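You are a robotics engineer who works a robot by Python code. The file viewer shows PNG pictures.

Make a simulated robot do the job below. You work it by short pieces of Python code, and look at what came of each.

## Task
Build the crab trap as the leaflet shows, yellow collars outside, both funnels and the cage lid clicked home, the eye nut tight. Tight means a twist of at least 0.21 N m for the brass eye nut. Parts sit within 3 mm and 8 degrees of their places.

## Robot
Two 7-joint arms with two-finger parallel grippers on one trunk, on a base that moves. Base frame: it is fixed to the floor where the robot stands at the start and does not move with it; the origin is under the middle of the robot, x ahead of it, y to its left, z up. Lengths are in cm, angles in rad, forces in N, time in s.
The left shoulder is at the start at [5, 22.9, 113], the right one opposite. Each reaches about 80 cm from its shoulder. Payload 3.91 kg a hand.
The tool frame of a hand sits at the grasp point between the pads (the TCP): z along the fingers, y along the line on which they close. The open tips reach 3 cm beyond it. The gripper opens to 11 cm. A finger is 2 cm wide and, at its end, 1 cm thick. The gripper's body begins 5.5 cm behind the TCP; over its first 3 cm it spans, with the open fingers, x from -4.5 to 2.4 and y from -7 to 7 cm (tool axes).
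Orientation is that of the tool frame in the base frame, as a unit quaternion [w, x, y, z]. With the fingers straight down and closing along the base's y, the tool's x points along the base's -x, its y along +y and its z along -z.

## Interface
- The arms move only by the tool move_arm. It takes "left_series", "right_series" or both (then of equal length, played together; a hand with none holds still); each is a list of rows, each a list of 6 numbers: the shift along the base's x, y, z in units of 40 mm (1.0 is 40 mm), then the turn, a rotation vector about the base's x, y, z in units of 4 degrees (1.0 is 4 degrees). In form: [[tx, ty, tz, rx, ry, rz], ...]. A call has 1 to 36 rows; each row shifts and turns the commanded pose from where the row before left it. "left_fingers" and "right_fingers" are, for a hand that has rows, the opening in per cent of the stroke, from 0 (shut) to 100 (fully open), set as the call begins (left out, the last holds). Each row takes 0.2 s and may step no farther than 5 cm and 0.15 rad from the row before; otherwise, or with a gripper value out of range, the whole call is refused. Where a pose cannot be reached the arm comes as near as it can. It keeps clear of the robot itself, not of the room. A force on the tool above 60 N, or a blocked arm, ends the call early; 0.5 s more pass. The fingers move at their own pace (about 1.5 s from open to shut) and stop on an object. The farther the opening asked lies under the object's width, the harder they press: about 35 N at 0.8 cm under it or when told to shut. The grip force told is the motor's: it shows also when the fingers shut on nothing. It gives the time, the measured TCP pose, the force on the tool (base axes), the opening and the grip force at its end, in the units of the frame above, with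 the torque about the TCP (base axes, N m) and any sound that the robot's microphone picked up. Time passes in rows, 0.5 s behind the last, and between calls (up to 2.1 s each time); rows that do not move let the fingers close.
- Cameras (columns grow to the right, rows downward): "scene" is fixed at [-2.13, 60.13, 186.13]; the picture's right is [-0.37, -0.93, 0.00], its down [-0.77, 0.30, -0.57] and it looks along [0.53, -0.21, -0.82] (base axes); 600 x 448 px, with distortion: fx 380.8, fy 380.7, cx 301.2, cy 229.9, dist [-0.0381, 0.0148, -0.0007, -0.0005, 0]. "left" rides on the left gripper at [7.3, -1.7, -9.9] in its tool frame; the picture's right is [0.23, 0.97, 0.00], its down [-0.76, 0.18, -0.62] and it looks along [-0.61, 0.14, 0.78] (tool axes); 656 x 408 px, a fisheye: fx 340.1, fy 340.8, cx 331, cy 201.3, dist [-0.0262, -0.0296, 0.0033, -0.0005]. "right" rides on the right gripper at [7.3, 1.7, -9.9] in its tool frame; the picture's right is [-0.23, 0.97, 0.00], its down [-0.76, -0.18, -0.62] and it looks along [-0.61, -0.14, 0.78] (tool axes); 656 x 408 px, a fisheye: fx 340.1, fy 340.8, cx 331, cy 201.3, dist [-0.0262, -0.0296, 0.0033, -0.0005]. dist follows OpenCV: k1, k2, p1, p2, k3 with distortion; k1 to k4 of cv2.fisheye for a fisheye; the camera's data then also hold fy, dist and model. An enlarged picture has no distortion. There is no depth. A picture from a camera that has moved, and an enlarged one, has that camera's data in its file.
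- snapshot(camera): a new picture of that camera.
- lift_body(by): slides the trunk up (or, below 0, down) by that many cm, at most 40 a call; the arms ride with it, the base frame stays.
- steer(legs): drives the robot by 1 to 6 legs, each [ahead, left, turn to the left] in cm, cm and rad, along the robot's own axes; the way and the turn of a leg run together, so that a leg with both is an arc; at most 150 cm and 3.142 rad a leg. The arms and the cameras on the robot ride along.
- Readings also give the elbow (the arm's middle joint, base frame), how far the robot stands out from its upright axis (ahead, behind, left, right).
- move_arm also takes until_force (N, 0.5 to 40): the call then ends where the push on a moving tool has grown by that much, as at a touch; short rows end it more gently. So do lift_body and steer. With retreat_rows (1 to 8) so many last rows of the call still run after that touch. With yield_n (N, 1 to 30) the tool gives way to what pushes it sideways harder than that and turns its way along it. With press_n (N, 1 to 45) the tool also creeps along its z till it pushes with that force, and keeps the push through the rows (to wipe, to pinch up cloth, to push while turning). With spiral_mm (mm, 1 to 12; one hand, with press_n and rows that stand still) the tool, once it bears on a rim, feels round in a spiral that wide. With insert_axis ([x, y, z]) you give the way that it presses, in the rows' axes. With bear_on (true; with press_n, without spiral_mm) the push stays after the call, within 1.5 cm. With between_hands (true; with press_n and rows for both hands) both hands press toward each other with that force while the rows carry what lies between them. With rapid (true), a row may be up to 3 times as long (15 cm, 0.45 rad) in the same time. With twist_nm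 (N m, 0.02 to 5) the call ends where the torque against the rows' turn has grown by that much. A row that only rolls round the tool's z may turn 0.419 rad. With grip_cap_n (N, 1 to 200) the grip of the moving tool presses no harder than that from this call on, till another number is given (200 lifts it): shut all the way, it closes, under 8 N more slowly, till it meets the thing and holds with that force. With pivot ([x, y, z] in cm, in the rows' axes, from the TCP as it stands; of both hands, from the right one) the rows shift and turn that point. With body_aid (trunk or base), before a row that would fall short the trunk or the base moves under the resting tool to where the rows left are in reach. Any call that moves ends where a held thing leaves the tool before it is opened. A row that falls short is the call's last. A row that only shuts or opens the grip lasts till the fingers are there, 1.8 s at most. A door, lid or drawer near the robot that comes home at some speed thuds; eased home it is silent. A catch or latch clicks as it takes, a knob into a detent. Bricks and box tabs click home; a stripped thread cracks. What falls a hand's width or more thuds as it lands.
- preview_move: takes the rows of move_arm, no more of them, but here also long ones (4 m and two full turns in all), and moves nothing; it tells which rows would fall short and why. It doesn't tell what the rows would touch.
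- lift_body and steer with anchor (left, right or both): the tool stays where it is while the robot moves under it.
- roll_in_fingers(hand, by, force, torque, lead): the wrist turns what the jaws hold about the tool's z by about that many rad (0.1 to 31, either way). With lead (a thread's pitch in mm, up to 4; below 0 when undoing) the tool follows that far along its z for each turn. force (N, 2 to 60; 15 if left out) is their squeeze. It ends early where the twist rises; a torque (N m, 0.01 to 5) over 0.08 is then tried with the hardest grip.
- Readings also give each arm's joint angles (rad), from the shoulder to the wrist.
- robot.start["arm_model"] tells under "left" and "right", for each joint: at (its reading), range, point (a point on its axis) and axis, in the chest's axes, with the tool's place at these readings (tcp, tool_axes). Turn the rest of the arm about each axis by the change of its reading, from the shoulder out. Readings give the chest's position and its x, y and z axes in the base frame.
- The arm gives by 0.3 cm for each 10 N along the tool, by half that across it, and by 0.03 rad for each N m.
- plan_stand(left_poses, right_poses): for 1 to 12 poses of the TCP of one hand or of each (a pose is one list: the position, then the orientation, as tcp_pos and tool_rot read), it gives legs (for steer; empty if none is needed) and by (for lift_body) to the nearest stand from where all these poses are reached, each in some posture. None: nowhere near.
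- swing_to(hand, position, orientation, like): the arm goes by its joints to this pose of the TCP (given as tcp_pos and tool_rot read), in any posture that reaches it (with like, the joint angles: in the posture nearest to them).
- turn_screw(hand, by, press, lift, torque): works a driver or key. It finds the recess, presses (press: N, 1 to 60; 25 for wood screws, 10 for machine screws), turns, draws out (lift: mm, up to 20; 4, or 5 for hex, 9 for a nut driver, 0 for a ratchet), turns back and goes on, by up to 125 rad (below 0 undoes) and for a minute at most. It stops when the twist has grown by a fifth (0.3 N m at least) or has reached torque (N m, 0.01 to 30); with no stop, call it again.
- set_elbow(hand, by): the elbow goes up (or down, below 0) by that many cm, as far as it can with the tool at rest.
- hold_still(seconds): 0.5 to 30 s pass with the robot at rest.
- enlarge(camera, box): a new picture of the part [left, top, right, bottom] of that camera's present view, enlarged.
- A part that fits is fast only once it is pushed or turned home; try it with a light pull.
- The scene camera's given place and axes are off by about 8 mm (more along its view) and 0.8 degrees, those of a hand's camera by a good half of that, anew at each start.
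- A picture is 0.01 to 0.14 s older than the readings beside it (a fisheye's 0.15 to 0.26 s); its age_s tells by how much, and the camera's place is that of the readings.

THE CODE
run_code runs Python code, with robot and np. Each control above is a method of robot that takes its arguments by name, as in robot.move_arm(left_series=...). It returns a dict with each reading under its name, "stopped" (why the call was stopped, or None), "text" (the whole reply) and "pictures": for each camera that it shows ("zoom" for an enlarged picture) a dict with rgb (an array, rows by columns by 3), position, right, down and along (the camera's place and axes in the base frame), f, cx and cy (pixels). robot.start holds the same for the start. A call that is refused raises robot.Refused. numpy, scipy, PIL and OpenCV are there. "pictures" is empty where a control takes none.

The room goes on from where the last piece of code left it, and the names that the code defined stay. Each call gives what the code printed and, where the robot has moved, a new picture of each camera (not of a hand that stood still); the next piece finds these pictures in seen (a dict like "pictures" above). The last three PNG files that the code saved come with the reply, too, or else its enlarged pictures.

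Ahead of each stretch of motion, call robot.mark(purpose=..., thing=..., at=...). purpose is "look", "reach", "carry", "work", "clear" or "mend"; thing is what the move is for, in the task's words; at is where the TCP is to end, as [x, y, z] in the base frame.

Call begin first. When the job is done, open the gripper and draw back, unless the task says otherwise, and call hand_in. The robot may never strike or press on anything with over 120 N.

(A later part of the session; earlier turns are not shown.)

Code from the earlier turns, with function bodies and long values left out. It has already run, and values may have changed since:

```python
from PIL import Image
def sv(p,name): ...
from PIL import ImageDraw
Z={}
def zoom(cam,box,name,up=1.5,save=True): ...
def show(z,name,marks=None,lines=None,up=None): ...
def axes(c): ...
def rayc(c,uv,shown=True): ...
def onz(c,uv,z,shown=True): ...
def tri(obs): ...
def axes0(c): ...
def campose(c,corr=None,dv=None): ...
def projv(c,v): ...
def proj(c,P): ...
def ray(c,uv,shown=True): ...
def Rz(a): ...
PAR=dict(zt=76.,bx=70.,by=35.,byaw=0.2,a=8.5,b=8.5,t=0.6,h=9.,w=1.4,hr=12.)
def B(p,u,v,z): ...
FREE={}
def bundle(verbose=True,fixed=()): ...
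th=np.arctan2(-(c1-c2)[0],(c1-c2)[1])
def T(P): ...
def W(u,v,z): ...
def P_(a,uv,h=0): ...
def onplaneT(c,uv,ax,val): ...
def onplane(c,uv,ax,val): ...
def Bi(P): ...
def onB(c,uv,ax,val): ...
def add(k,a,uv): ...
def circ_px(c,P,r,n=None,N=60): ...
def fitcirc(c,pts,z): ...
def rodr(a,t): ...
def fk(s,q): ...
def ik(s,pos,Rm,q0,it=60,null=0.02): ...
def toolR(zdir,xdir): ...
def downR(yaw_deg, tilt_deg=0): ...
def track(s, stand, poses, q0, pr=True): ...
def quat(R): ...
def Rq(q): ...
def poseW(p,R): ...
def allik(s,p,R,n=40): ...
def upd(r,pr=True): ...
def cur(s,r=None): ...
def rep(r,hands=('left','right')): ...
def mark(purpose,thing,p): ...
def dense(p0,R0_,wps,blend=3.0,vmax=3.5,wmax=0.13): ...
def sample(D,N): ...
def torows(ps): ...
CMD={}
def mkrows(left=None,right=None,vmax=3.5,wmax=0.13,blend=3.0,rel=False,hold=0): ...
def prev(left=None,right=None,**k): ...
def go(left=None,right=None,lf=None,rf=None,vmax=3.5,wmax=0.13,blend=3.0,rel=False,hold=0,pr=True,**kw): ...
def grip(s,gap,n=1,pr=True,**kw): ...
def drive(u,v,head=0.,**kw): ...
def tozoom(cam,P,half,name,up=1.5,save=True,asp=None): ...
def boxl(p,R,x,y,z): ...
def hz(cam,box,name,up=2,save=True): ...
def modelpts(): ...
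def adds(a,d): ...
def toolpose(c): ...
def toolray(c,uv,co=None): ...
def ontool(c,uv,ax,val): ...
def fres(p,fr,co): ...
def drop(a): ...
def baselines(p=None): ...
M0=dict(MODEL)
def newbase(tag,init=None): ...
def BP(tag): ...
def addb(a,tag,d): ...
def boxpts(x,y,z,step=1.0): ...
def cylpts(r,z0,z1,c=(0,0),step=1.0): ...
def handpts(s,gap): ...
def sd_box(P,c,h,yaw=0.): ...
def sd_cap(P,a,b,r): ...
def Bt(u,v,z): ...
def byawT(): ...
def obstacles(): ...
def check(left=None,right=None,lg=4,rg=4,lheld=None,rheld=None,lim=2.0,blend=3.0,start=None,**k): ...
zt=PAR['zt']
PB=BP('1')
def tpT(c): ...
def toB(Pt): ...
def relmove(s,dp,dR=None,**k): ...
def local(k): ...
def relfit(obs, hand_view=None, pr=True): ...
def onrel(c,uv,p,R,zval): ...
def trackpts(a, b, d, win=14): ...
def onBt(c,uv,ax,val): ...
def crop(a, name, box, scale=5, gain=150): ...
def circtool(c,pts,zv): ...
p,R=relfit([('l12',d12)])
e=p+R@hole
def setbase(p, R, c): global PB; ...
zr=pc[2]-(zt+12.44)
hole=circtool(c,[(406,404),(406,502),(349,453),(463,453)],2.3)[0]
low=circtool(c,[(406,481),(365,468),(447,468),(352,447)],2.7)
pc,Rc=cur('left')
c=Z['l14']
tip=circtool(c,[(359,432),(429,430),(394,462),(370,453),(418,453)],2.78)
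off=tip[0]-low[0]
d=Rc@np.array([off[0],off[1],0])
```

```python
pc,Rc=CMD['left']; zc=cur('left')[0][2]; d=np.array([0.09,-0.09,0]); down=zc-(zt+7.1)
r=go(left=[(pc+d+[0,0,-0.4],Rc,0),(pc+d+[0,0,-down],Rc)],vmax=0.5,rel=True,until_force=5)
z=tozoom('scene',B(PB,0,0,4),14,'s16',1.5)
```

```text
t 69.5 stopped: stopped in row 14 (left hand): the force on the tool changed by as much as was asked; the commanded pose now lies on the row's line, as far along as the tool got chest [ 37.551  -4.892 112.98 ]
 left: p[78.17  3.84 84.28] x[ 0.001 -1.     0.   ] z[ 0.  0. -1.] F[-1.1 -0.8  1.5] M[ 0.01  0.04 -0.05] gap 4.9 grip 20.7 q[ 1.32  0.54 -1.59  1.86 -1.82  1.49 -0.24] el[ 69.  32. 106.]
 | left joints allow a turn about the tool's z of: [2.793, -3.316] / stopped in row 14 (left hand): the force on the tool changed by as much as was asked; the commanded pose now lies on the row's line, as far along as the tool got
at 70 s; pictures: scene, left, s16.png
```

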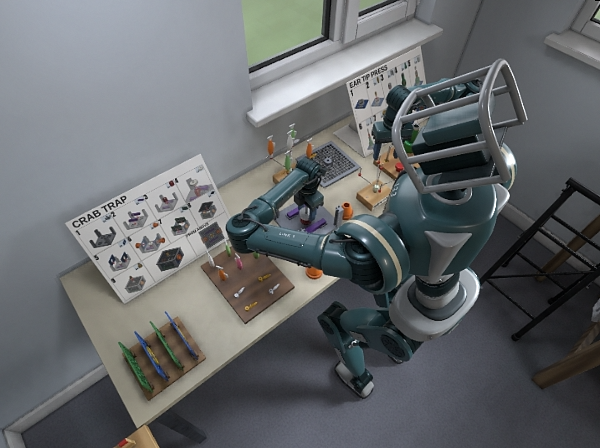

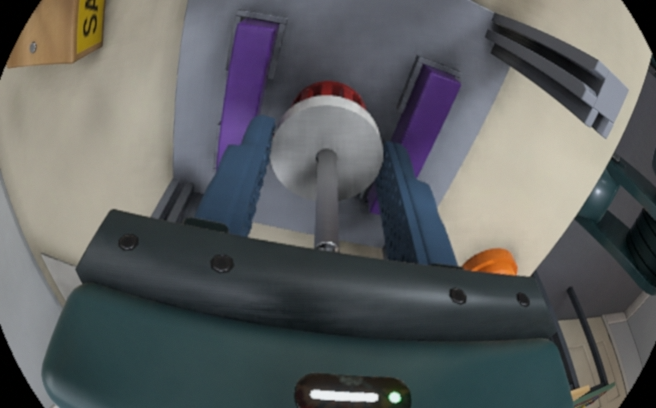

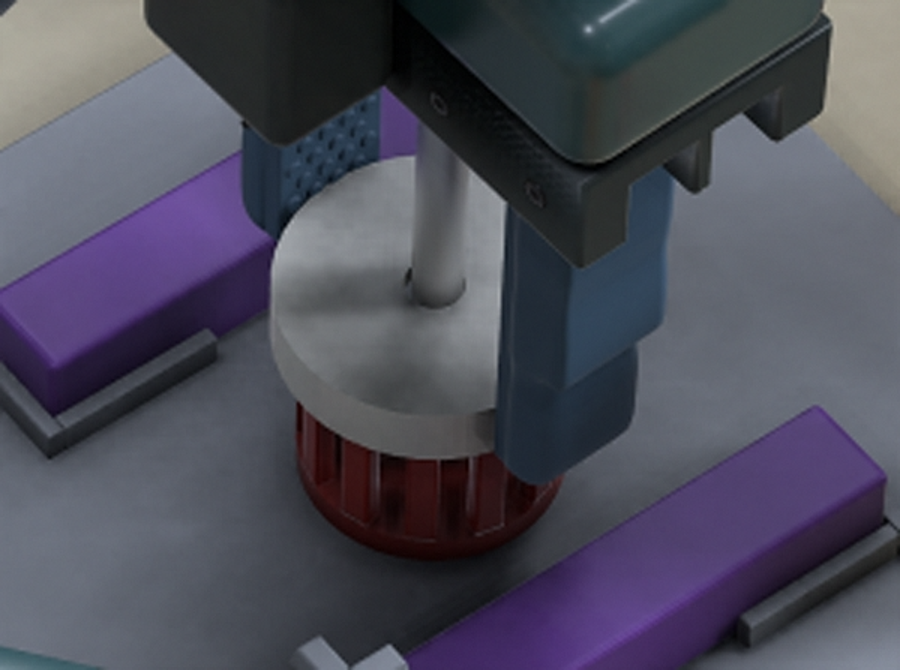

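```python
mark('clear','white cup lid',(75,14,98))
r=grip('left',6.0,pr=False)
pL,RL=cur('left')
Lw=[(pL+[0,0,10],RL,2),((75,14,98),downR(-60))]
check(Lw,None,6.0)
r=go(Lw,None,vmax=2.8)
z=tozoom('scene',B(PB,0,0,4),14,'s17',1.5)
mark('reach','blue panel',(71.5,24,98))
r=drive(34,5,0)
```

```text
left close: [('rod', 0.5, 'body', [78, 4, 84])]
t 72.6 stopped: None chest [ 37.564  -4.886 112.98 ]
 left: p[74.94 13.85 98.06] x[ 0.496 -0.868  0.   ] z[ 0.  0. -1.] F[0.2 1.3 0.7] M[-0.   -0.01  0.  ] gap 6.0 grip 0.0 q[ 1.52  0.9  -1.37  2.13 -1.51  1.73  0.18] el[ 63.  41. 112.]
 | left joints allow a turn about the tool's z of: [3.142, -2.793]
t 74.2 stopped: None chest [ 34.015   4.9   113.05 ]
 left: p[71.52 23.55 98.27] x[ 0.496 -0.868  0.   ] z[ 0.  0. -1.] F[ 1.2  0.5 -0.1] M[ 0.03 -0.01 -0.05] gap 6.0 grip 0.1 q[ 1.52  0.9  -1.37  2.13 -1.51  1.72  0.18] el[ 60.  51. 113.]
 right: p[ 65.49 -11.33 103.07] x[-0.864  0.503 -0.004] z[ 0.003 -0.003 -1.   ] F[ 0.2 -0.5 -0.5] M[ 0.   -0.05 -0.01] gap 5.56 grip 0.0 q[ 1.61  0.85 -1.26  2.3  -1.32  1.81 -1.13] el[ 61. -40. 115.]
at 74 s; pictures: scene, right, left, s17.png
```

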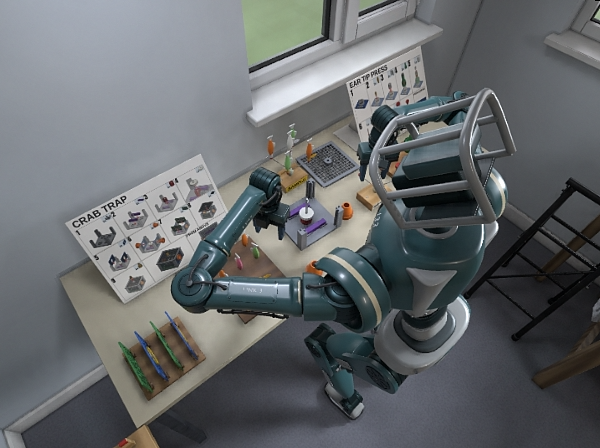

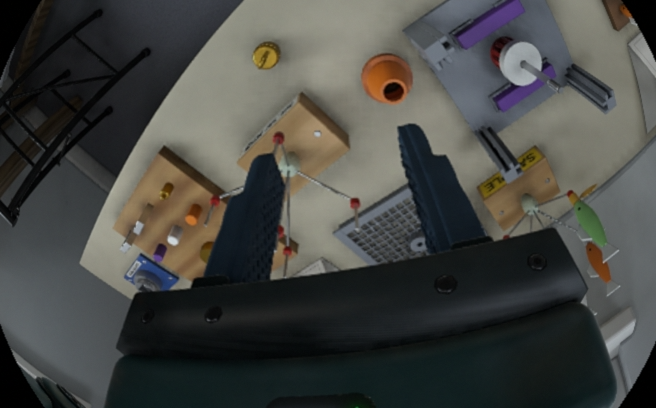

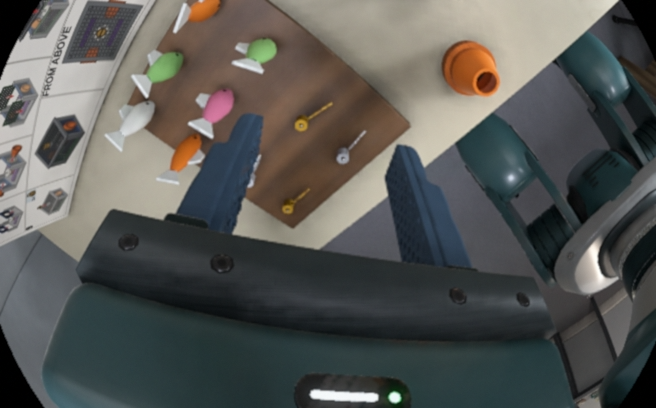

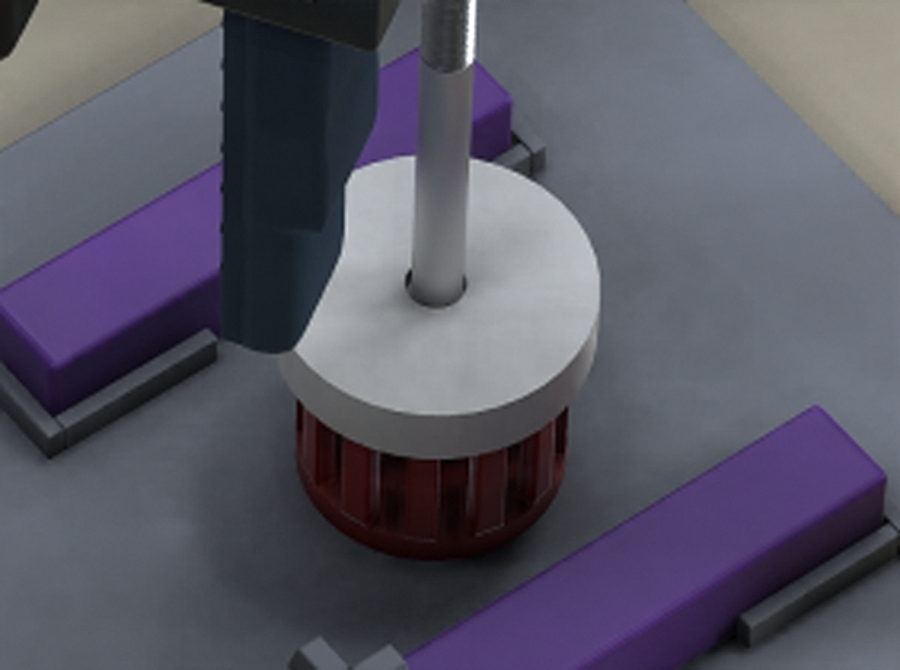

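```python
z=tozoom('scene',B(PB,0,0,5),42,'s18',2,save=False)
def basemarks(): return [f(PB) for f in M0.values()]
show(z,'s18',marks=basemarks())
z=hz('right',[395,0,625,190],'r18',2,save=False); show(z,'r18',marks=basemarks())
```

```text
at 74 s; pictures: s18.png, r18.png
```

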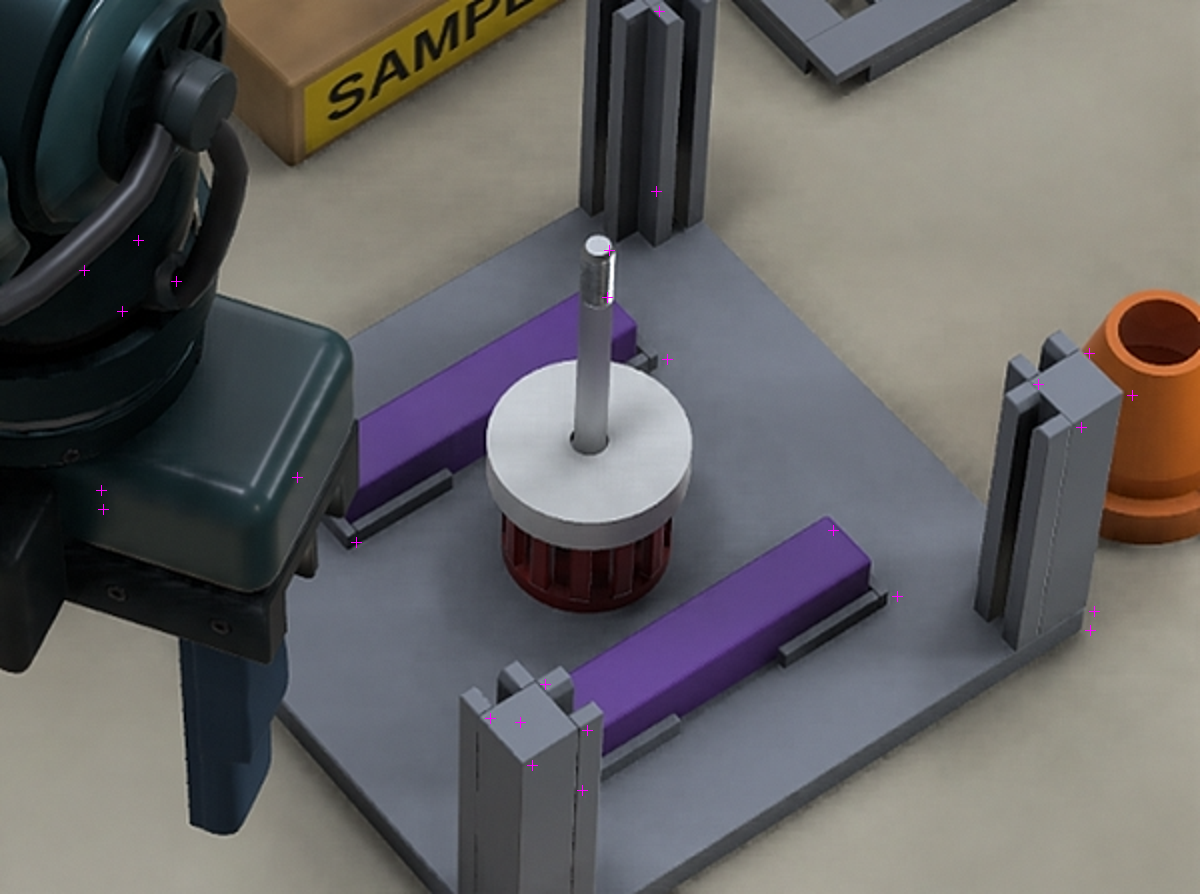

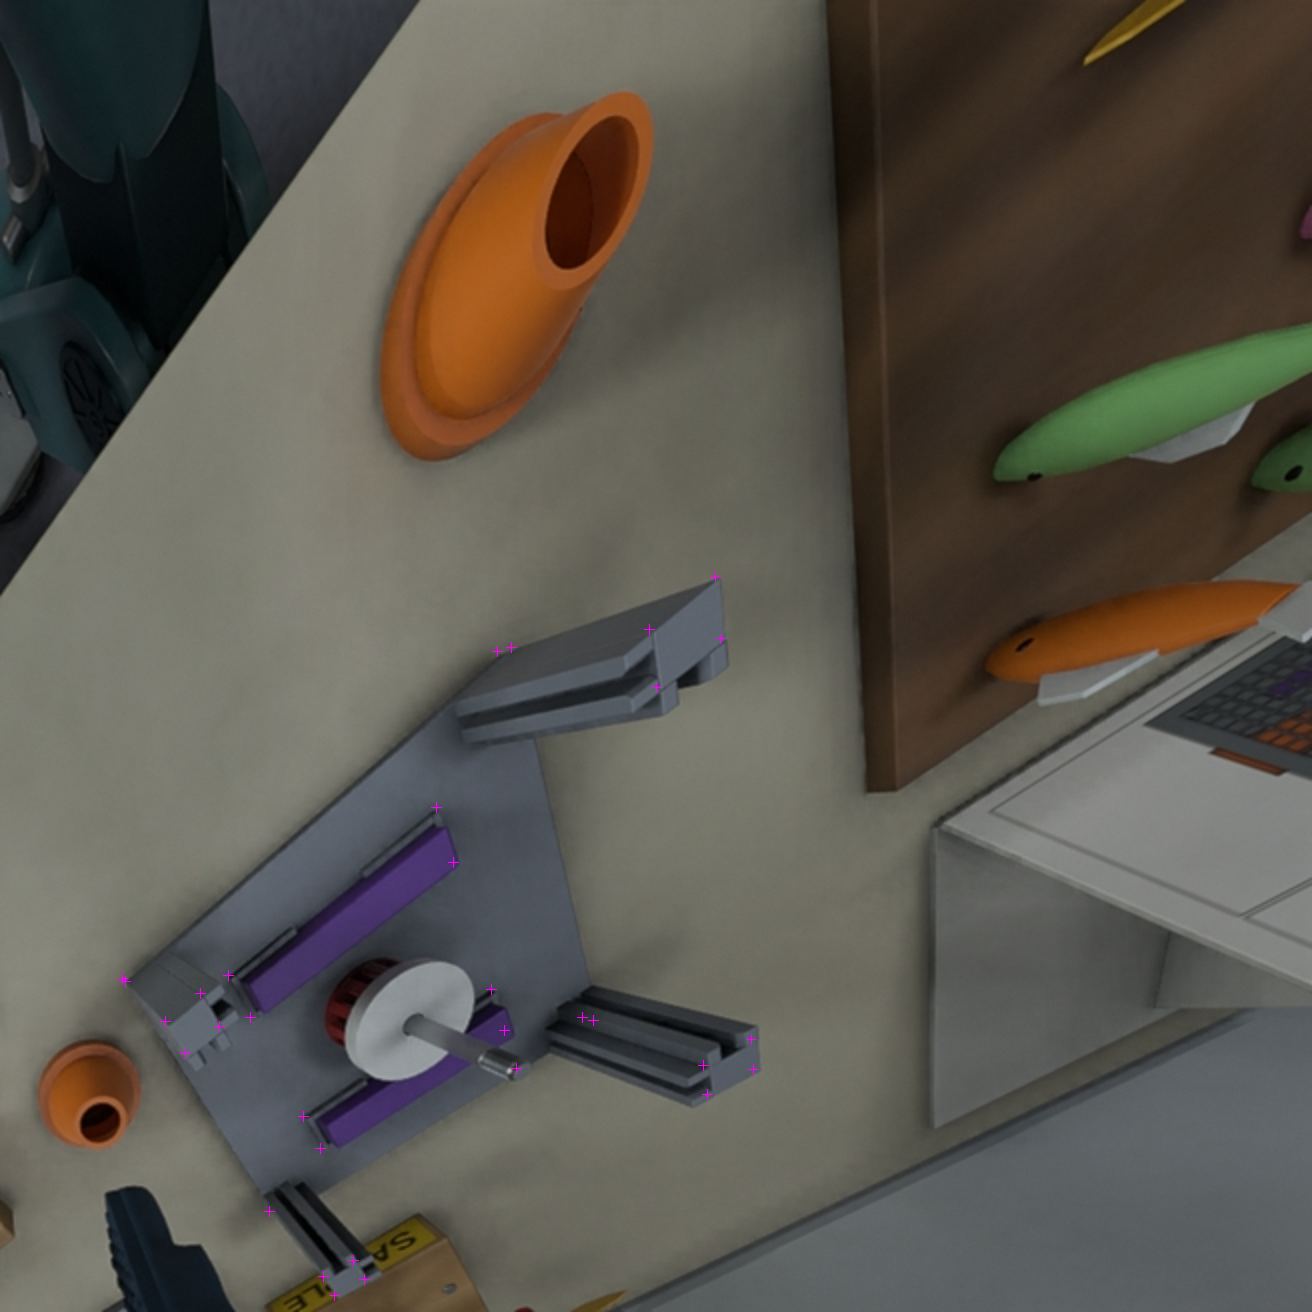

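```python
newbase('2',(PAR['bx1'],PAR['by1'],PAR['byaw1']))
addb('s18','2',dict(rod=(598,245),post_nr=(1122,391),posti_nr=(1029,379),postv_nr=(1072,423),postu_nr=(1080,348),post_nl=(524,763),posti_nl=(535,681),postu_nl=(479,715),postv_nl=(576,726),fo_nr=(886,593),base_nr=(1082,627),fi_fl=(348,538)))
addb('r18','2',dict(post_nl=(720,580),postv_nl=(654,633),posti_nl=(661,689),postu_nl=(725,639),rod=(517,1073)))
bundle(); zt=PAR['zt']; PB=BP('2'); print('base now',Bt(0,0,0),np.degrees(byawT()))
def circB(c,pts,h):
    a=fitcirc(c,pts,zt+h); return toB(T(a[0])),round(a[1],3)
s=Z['s17']
for h in (4.7,4.8,4.9,5.0,5.1): print('cap top',circB(s,[(436,156),(436,414),(600,285),(545,380),(330,385),(560,200)],h))
print('rod at cap',onBt(s,(438,307),0,-0.48*0.85))
print('cup bottom',circB(s,[(435,561),(340,530),(525,532),(300,475),(565,475)],0.8))
for h in (3.7,3.8,3.9,4.0): print('cap bottom',circB(s,[(436,458),(340,435),(530,435),(290,385),(590,365)],h))
s=Z['s18']
for h in (4.7,4.8,4.9,5.0,5.1): print('cap top',circB(s,[(589,361),(589,523),(486,442),(692,442)],h))
print('cup rim l12',[circtool(Z['l12'],[(670,456),(541,580),(800,580),(580,492),(760,490)],16.82-h) for h in (4.4,4.5,4.6)])
```

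```text
cost 71.5 {'zt': (76.924, 0.103), 'bx': (71.925, 0.046), 'by': (35.906, 0.036), 'byaw': (0.296, 0.001), 'a': (8.765, 0.015), 'b': (8.768, 0.014), 't': (0.806, 0.058), 'h': (9.413, 0.035), 'w': (1.549, 0.007), 'hr': (12.442, 0.044), 'fo': (5.822, 0.016), 'fi': (3.34, 0.012), 'fv': (4.847, 0.012), 'fh': (1.394, 0.035), 'xf': (0.979, 0.017), 'zf': (3.018, 0.06), 'gf': (0.083, 0.021), 'bx1': (72.553, 0.043), 'by1': (29.058, 0.04), 'byaw1': (0.291, 0.002), 'bx2': (72.559, 0.047), 'by2': (29.014, 0.038), 'byaw2': (0.289, 0.002)}
scene [ 0.01   0.001 -0.027 -0.404 -0.617  0.871] [0.001 0.001 0.001 0.151 0.182 0.185]
left [ 0.003  0.    -0.002  0.164  0.238 -0.505] [0.002 0.001 0.001 0.031 0.051 0.088]
right [-0.002 -0.001  0.    -0.329 -0.245 -0.599] [0.002 0.002 0.001 0.033 0.05  0.092]
[('rod@2', 'r18', 0.1)]
base now [78.056  3.727 76.924] -2.504776410013556
cap top (array([ 0.282, -0.19 ,  4.7  ]), np.float64(2.482))
cap top (array([ 0.222, -0.141,  4.8  ]), np.float64(2.48))
cap top (array([ 0.163, -0.092,  4.9  ]), np.float64(2.477))
cap top (array([ 0.103, -0.043,  5.   ]), np.float64(2.475))
cap top (array([0.044, 0.006, 5.1  ]), np.float64(2.473))
rod at cap [-0.408  0.294  5.205]
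cup bottom (array([ 0.032, -0.076,  0.8  ]), np.float64(2.099))
cap bottom (array([ 0.185, -0.13 ,  3.7  ]), np.float64(2.453))
cap bottom (array([ 0.126, -0.081,  3.8  ]), np.float64(2.451))
cap bottom (array([ 0.067, -0.033,  3.9  ]), np.float64(2.448))
cap bottom (array([0.008, 0.015, 4.   ]), np.float64(2.446))
cap top (array([ 0.246, -0.167,  4.7  ]), np.float64(2.483))
cap top (array([ 0.187, -0.118,  4.8  ]), np.float64(2.481))
cap top (array([ 0.127, -0.069,  4.9  ]), np.float64(2.478))
cap top (array([ 0.068, -0.02 ,  5.   ]), np.float64(2.476))
cap top (array([0.008, 0.028, 5.1  ]), np.float64(2.474))
cup rim l12 [(array([ 0.177,  0.257, 12.42 ]), np.float64(2.120348363762708)), (array([ 0.209,  0.249, 12.32 ]), np.float64(2.11107438727731)), (array([ 0.241,  0.241, 12.22 ]), np.float64(2.1018004107919115))]
at 74 s; pictures: none, as the robot has not moved
```

```python
z=tozoom('right',B(PB,0,0,3.5),38,'r19',1.4)
zoom('scene',[138,234,162,252],'lf6',1.5)
zoom('scene',[110,255,134,273],'lf5',1.5)
```

```text
at 74 s; pictures: r19.png, lf6.png, lf5.png
```

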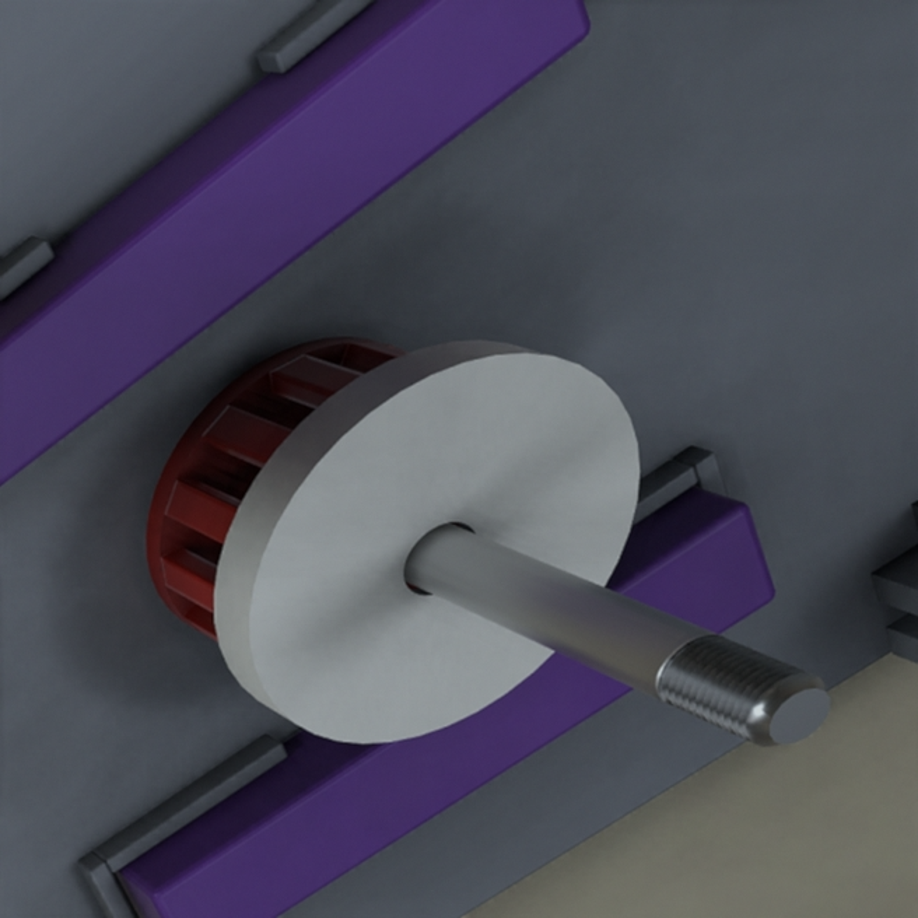

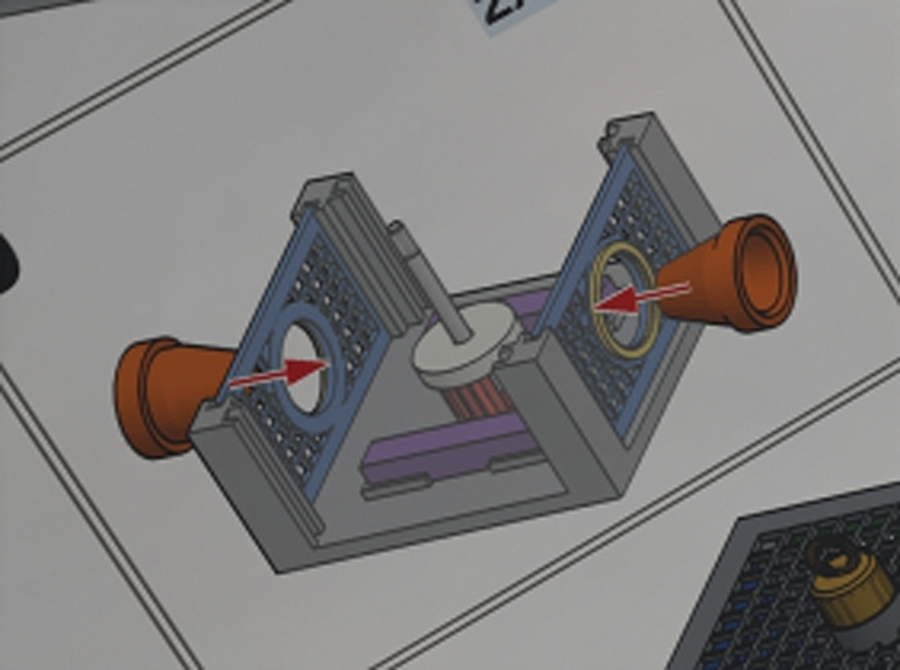

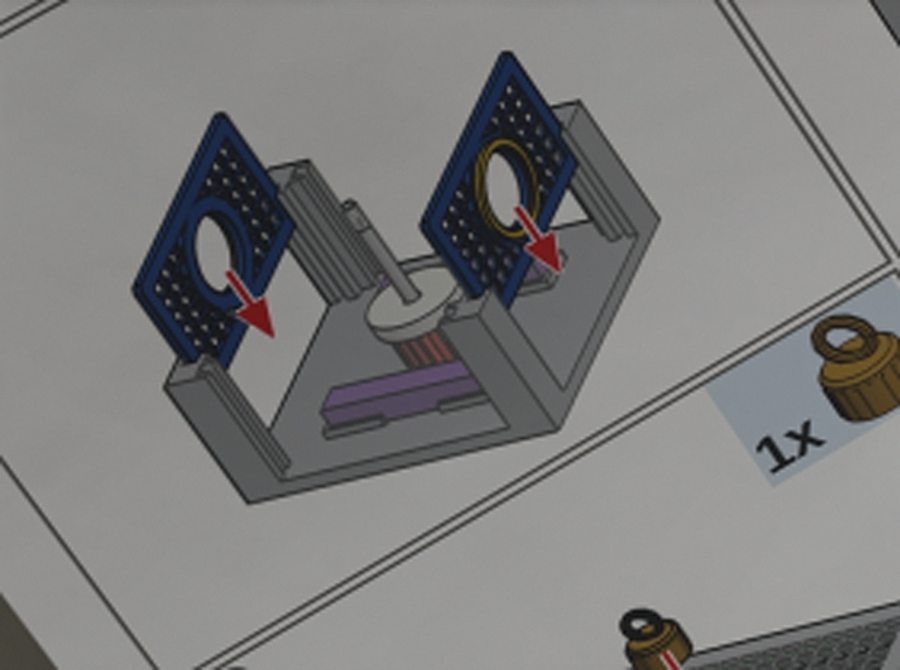

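```python
A_=8.76
D=[((-A_,A_,0),(277,574)),((-A_,-A_,0),(623,496)),((-A_,A_,9.41),(189,433)),((-A_,-A_,9.41),(547,357)),((A_,-A_,9.41),(653,112)),((A_,A_,9.41),(304,181)),((0,0,12.44),(392,225)),((A_,6.57,0.8),(425,322)),((-A_,-6.57,0.8),(567,492)),((-A_,6.57,0.8),(317,548)),((A_,6.57,9.41),(351,173))]
M=[]
for P,(u,v) in D:
    X=np.r_[P,1]; M+=[np.r_[X,0*X,-u*X[:3]],np.r_[0*X,X,-v*X[:3]]]
sol=np.linalg.lstsq(np.array(M),np.array([uv for P,uv in D],float).ravel(),rcond=None)[0]; PM=np.r_[sol,1].reshape(3,4)
def pj(P): x=PM@np.r_[P,1]; return x[:2]/x[2]
print([np.round(pj(P)-uv,1).tolist() for P,uv in D])
im=Image.open('lf6.png').crop((380,270,560,420)).resize((900,750),Image.BICUBIC); d=ImageDraw.Draw(im)
for h,col in ((4.8,(255,0,0)),(5.05,(0,0,255))):
    d.line([tuple((pj([2.48*np.cos(t),2.48*np.sin(t),h])-[380,270])*5+2) for t in np.linspace(0,6.284,80)],fill=col)
im.save('c.png')
c=Z['r19']
o=[('r19',{'rod':(799,715),'fi_fr':(80,858),'fi_fl':(716,453),(3.34,-1.62,1.39):(284,743)})]
top=[(520,352),(640,480),(605,588),(360,744),(248,630),(330,450),(555,651),(275,714)]
for h in (4.8,4.9,5.0,5.1): print(h,circB(c,top,h))
for h in (0.8,1.0): print('cupbottom',circB(c,[(345,338),(250,372),(180,440),(147,535),(165,600)],h))
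print('rod tip',onBt(c,(799,715),2,12.44),onBt(c,(80,858),2,1.39))
```

```text
[[3.5, -1.2], [-4.8, 0.2], [-1.1, -0.9], [-2.9, -1.9], [2.7, 1.8], [-1.8, 3.9], [5.0, -4.3], [0.3, -6.1], [3.6, 2.1], [-0.8, 3.6], [-3.7, 2.8]]
4.8 (array([0.314, 0.135, 4.8  ]), np.float64(2.526))
4.9 (array([0.255, 0.102, 4.9  ]), np.float64(2.518))
5.0 (array([0.196, 0.068, 5.   ]), np.float64(2.509))
5.1 (array([0.137, 0.034, 5.1  ]), np.float64(2.501))
cupbottom (array([0.137, 0.026, 0.8  ]), np.float64(2.075))
cupbottom (array([ 0.033, -0.034,  1.   ]), np.float64(2.063))
rod tip [ 0.095  0.066 12.44 ] [ 3.181 -4.828  1.39 ]
at 74 s; pictures: c.png
```

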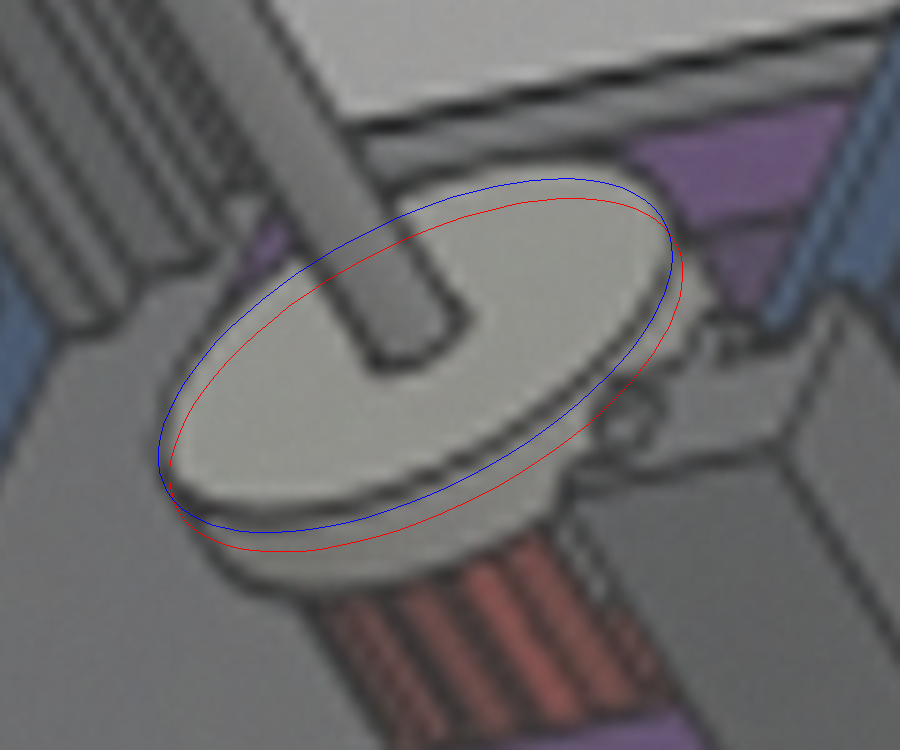

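```python
for k in ['b1far','g2far','g2near','rack_c','rack_c2','rack_c3']: print(k,T(FREE[k]))
ptop=T(FREE['g2far'])[2]
print([T(onz(Z['s_rack'],p,ptop)) for p in [(609,93),(800,397),(487,173),(686,500),(361,256),(553,588),(231,341),(420,686)]])
b=T(FREE['b1far']); HP=np.array([b[0]-7.05,b[1],ptop+3+2.5])
Lw=[((68,50,96),downR(-10),5),(HP,downR(0))]
prev(Lw,None,vmax=3)
mark('reach','blue panel',HP-[0,0,3.7])
r=go(Lw,None,lf=2.6,vmax=3,hold=2)
z=hz('left',[200,0,460,260],'l20',2)
```

```text
b1far [73.898 58.542 85.944]
g2far [73.892 72.361 85.981]
g2near [59.937 72.434 85.951]
rack_c [58.856 56.409 77.374]
rack_c2 [58.971 74.344 77.4  ]
rack_c3 [74.889 56.535 77.374]
[array([73.883, 58.539, 85.981]), array([60.394, 58.761, 85.981]), array([73.888, 63.153, 85.981]), array([59.794, 63.272, 85.981]), array([73.882, 67.767, 85.981]), array([60.011, 67.857, 85.981]), array([73.895, 72.36 , 85.981]), array([59.948, 72.424, 85.981])]
rows 15 preview: every row is in reach
t 77.7 stopped: None chest [ 34.05    4.877 112.96 ]
 left: p[66.93 58.58 91.32] x[1.    0.001 0.004] z[ 0.004 -0.001 -1.   ] F[-0.3  0.5 -0.1] M[ 0.01 -0.01  0.  ] gap 2.56 grip 0.1 q[ 1.27  1.7  -1.39  1.78 -1.56  1.44  0.08] el[ 37.  59. 114.]
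 | left joints allow a turn about the tool's z of: [2.967, -2.793]
at 78 s; pictures: scene, left, l20.png
```

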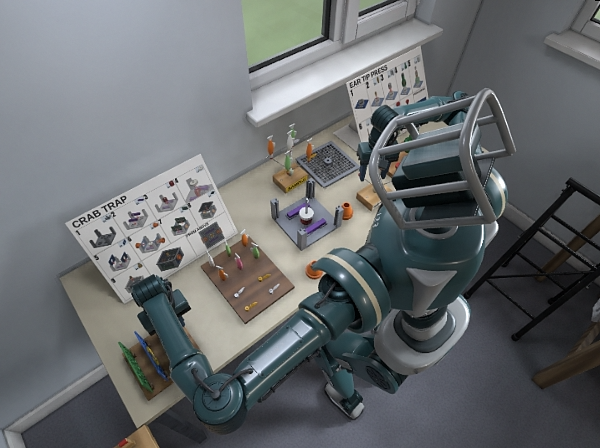

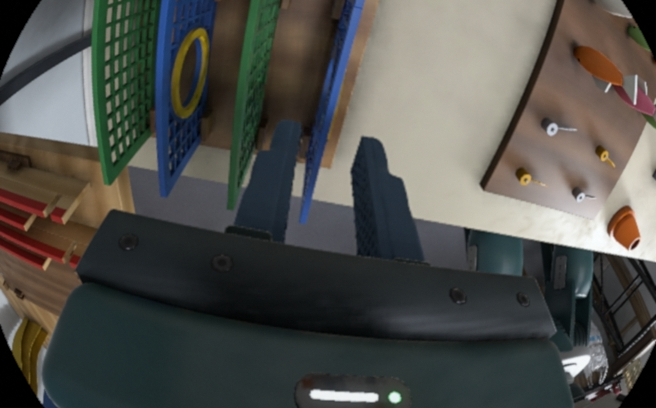

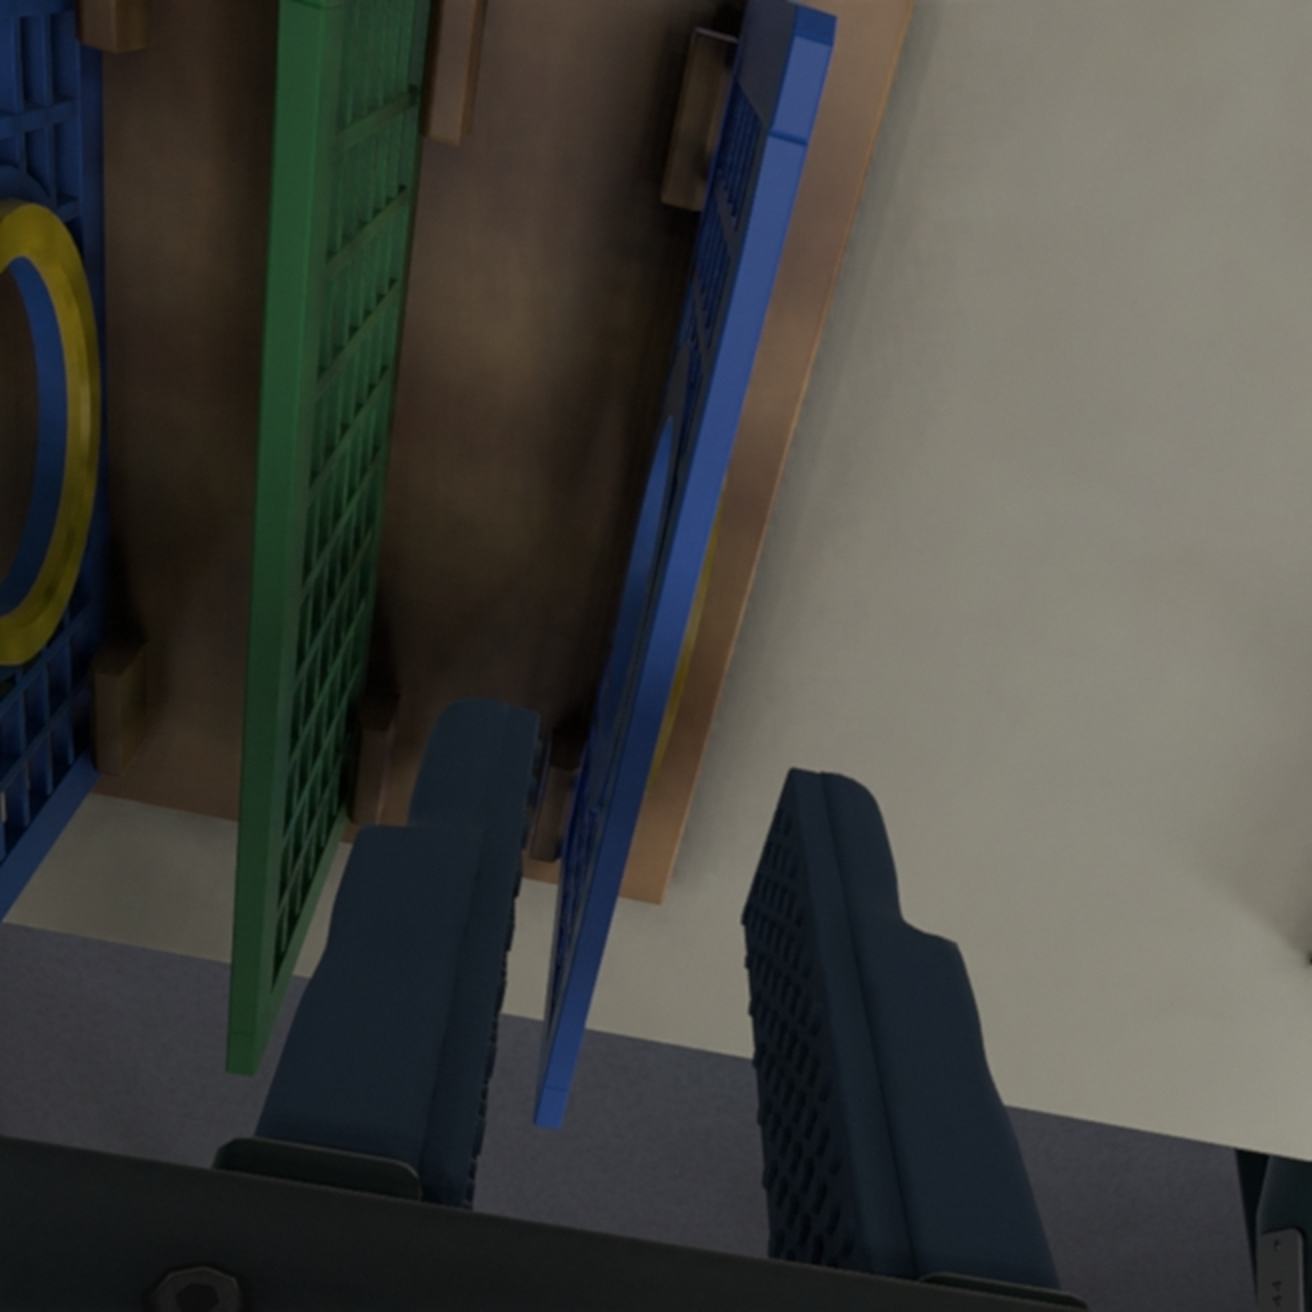

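```python
c=Z['l20']
add('b1far','l20',(816,11)); add('b1near','l20',(547,1128)); add('b1near','l0rack',(588,611)); add('rack_c','l20',(661,904)); add('g1near','l20',(239,1074)); add('g1near','l0rack',(757,598))
bundle(False); zt=PAR['zt']; PB=BP('2')
for k in ['b1far','b1near','g1near','rack_c']: print(k,T(FREE[k]))
ptop=T(FREE['b1far'])[2]
print([T(onz(c,p,ptop)) for p in [(797,5),(835,17),(535,1125),(559,1130),(770,134),(808,143)]])
k=Z['l0rack']; vb=58.55
print('face corners',[onplaneT(k,p,1,vb-0.22) for p in [(346,474),(571,615),(331,928),(196,793)]])
print('inner frame',[onplaneT(k,p,1,vb-0.22) for p in [(529,618),(336,890)]])
for off in (0.45,0.6):
  for nm,ps in (('collar out',[(335,619),(265,690),(360,791),(429,715)]),('collar in',[(348,638),(289,697),(366,771),(402,708)])):
    P=np.array([onplaneT(k,p,1,vb-off) for p in ps])[:,[0,2]]; s=np.linalg.lstsq(np.c_[2*P,np.ones(4)],(P**2).sum(1),rcond=None)[0]; print(off,nm,s[:2],np.sqrt(s[2]+s[0]**2+s[1]**2))
z=hz('left',[140,0,240,150],'l20b',1.5)
```

```text
b1far [74.064 58.662 85.823]
b1near [59.874 58.649 85.977]
g1near [59.897 63.297 85.95 ]
rack_c [58.899 56.555 77.31 ]
[array([74.077, 58.847, 85.823]), array([74.072, 58.476, 85.823]), array([59.778, 58.811, 85.823]), array([59.76 , 58.429, 85.823]), array([73.049, 58.815, 85.823]), array([73.063, 58.432, 85.823])]
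face corners [array([60.269, 58.33 , 77.476]), array([60.002, 58.33 , 85.942]), array([73.985, 58.33 , 85.72 ]), array([74.1  , 58.33 , 78.686])]
inner frame [array([60.778, 58.33 , 85.041]), array([72.68 , 58.33 , 85.106])]
0.45 collar out [66.831 81.873] 3.0449081170787675
0.45 collar in [66.777 81.933] 2.2405211398340428
0.6 collar out [66.707 82.002] 3.0342102338906836
0.6 collar in [66.653 82.062] 2.2326493642283527
at 78 s; pictures: l20b.png
```

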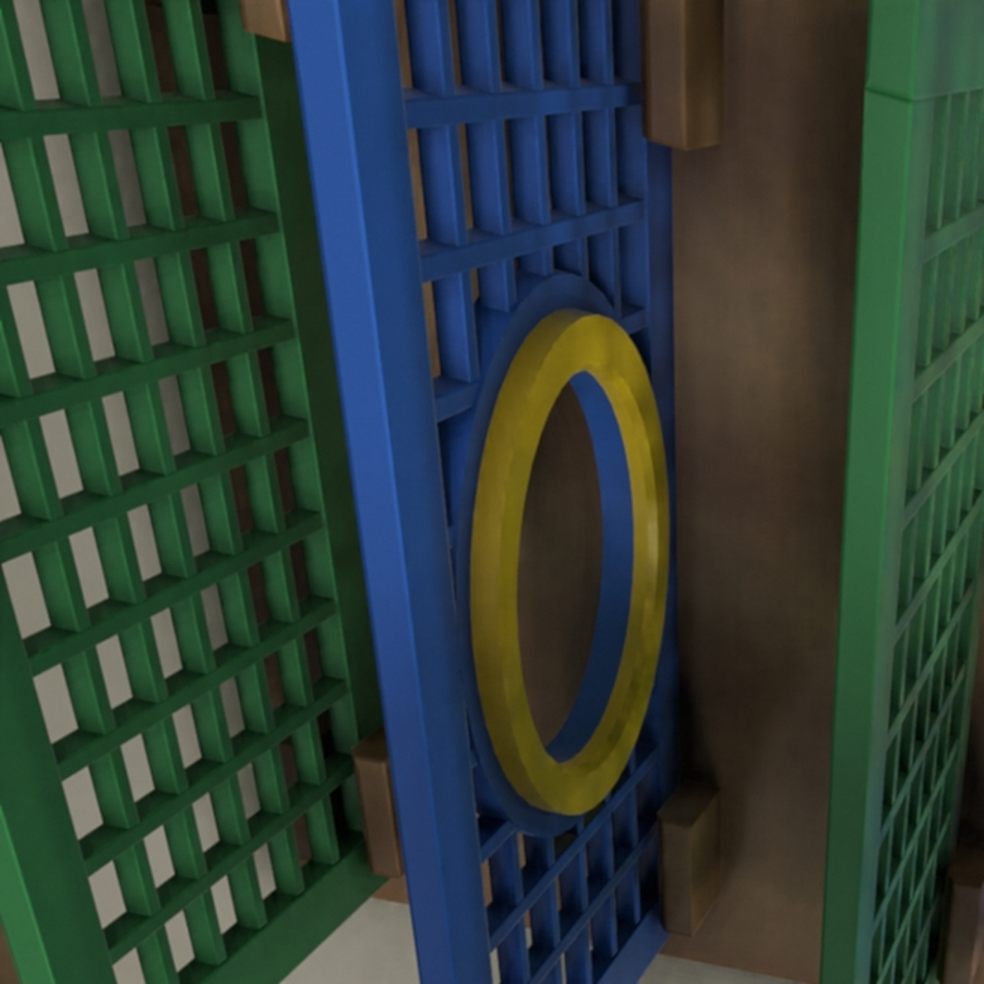

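```python
GP=np.array([66.93,58.64,85.9-1.1+3])
r=go([(GP,downR(0))],None,vmax=1.0,pr=False)
r=grip('left',0)
z=hz('left',[200,0,460,260],'l21',2)
```

```text
t 80.4 stopped: None chest [ 34.05    4.877 112.96 ]
 left: p[66.72 58.61 87.92] x[ 1.    -0.003 -0.002] z[-0.002  0.002 -1.   ] F[ 0.4 -1.  -0.4] M[-0.11 -0.06 -0.05] gap 0.62 grip 34.7 q[ 1.21  1.68 -1.44  1.76 -1.57  1.34  0.07] el[ 37.  59. 114.]
 | left joints allow a turn about the tool's z of: [2.967, -2.793]
at 80 s; pictures: scene, left, l21.png
```

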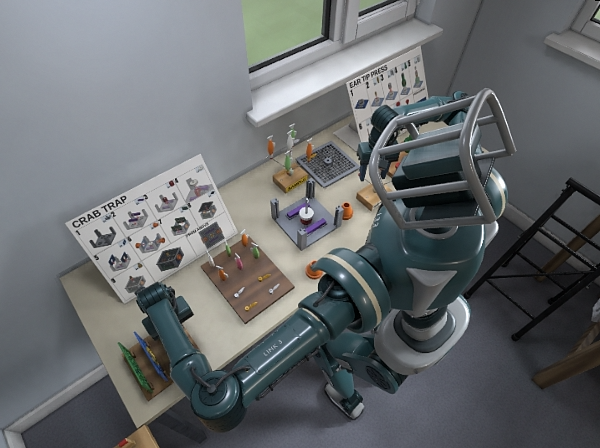

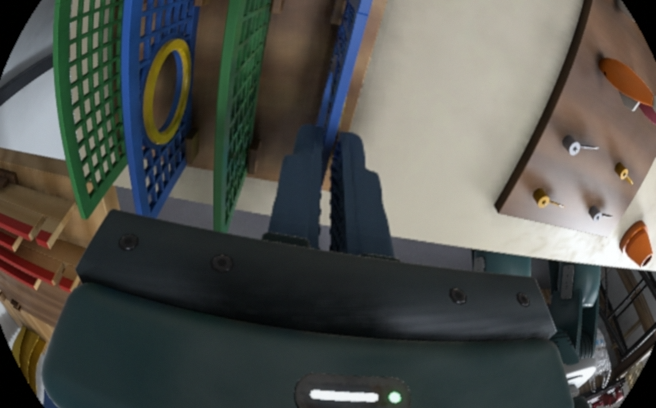

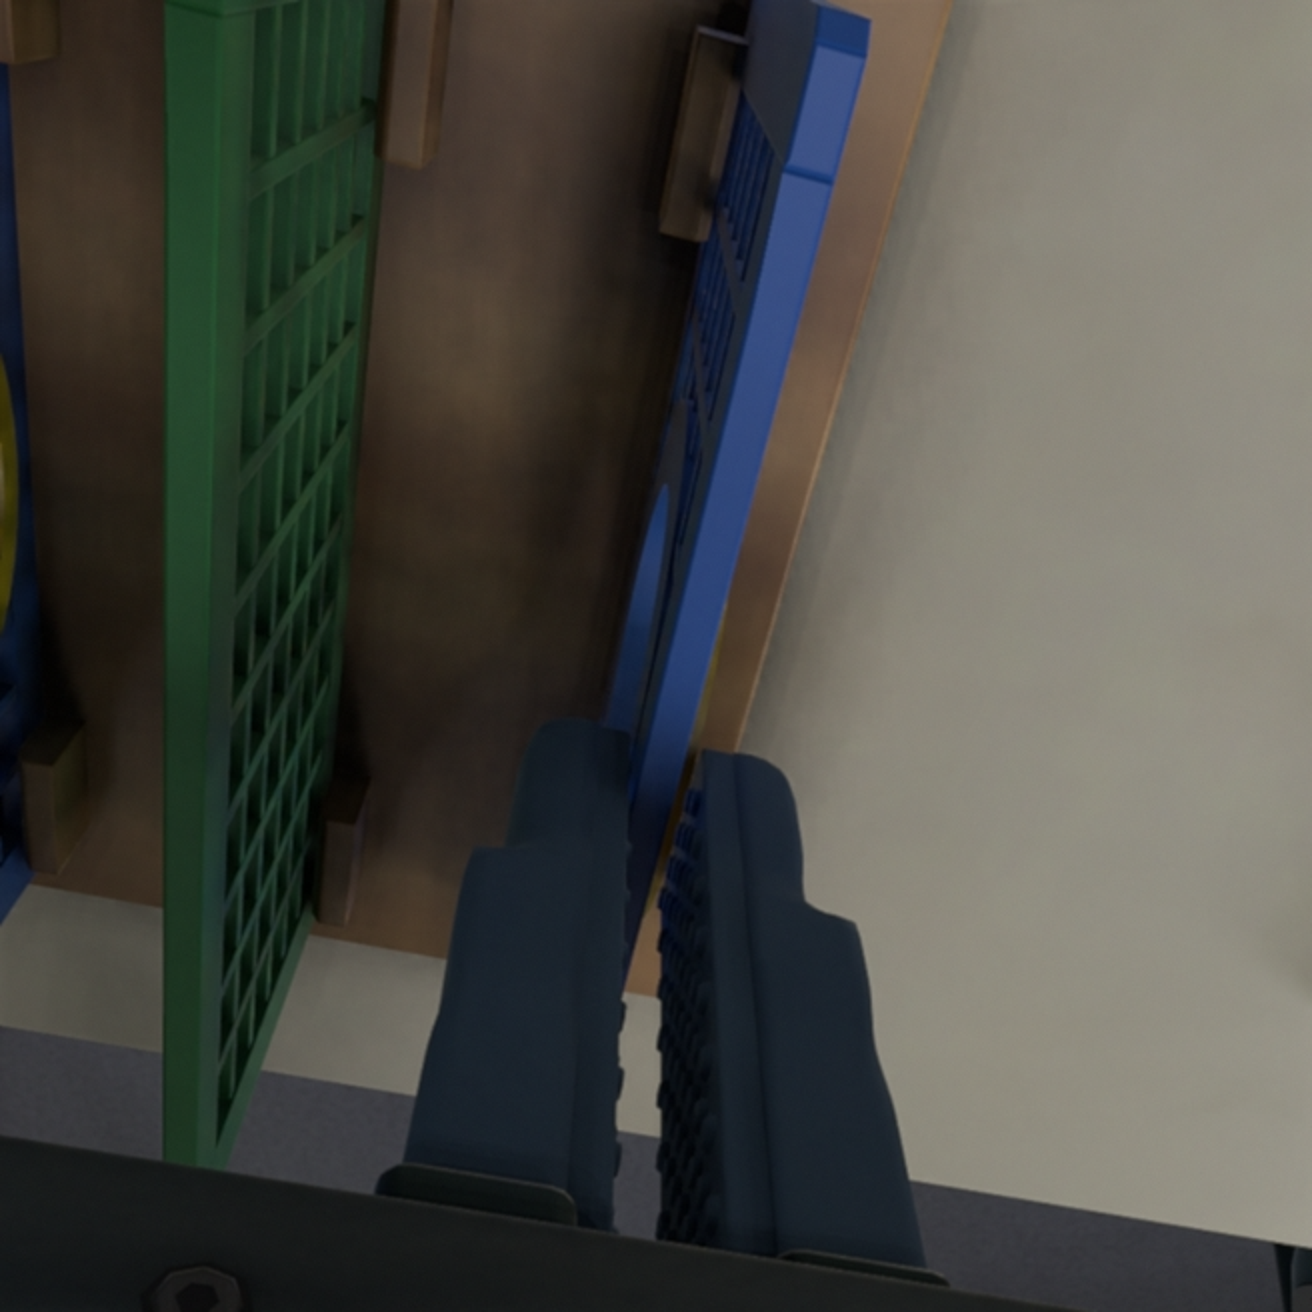

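```python
mark('mend','blue panel',GP+[0,0,0.4])
r=relmove('left',[0.15,0,0.3],lf=1.5,vmax=0.3,pr=False)
r=grip('left',0)
z=hz('left',[200,0,460,260],'l22',2,save=False); crop('l22','l22c',(560,0,960,1000),2)
```

```text
t 82.6 stopped: None chest [ 34.05    4.877 112.96 ]
 left: p[66.79 58.59 88.11] x[ 1.    -0.005 -0.002] z[-0.002  0.002 -1.   ] F[ 0.6  0.1 -0.5] M[-0.01 -0.04  0.05] gap 0.33 grip 35.2 q[ 1.22  1.68 -1.44  1.76 -1.57  1.35  0.07] el[ 37.  59. 114.]
 | left joints allow a turn about the tool's z of: [2.967, -2.793]
at 83 s; pictures: scene, left, l22c.png
```

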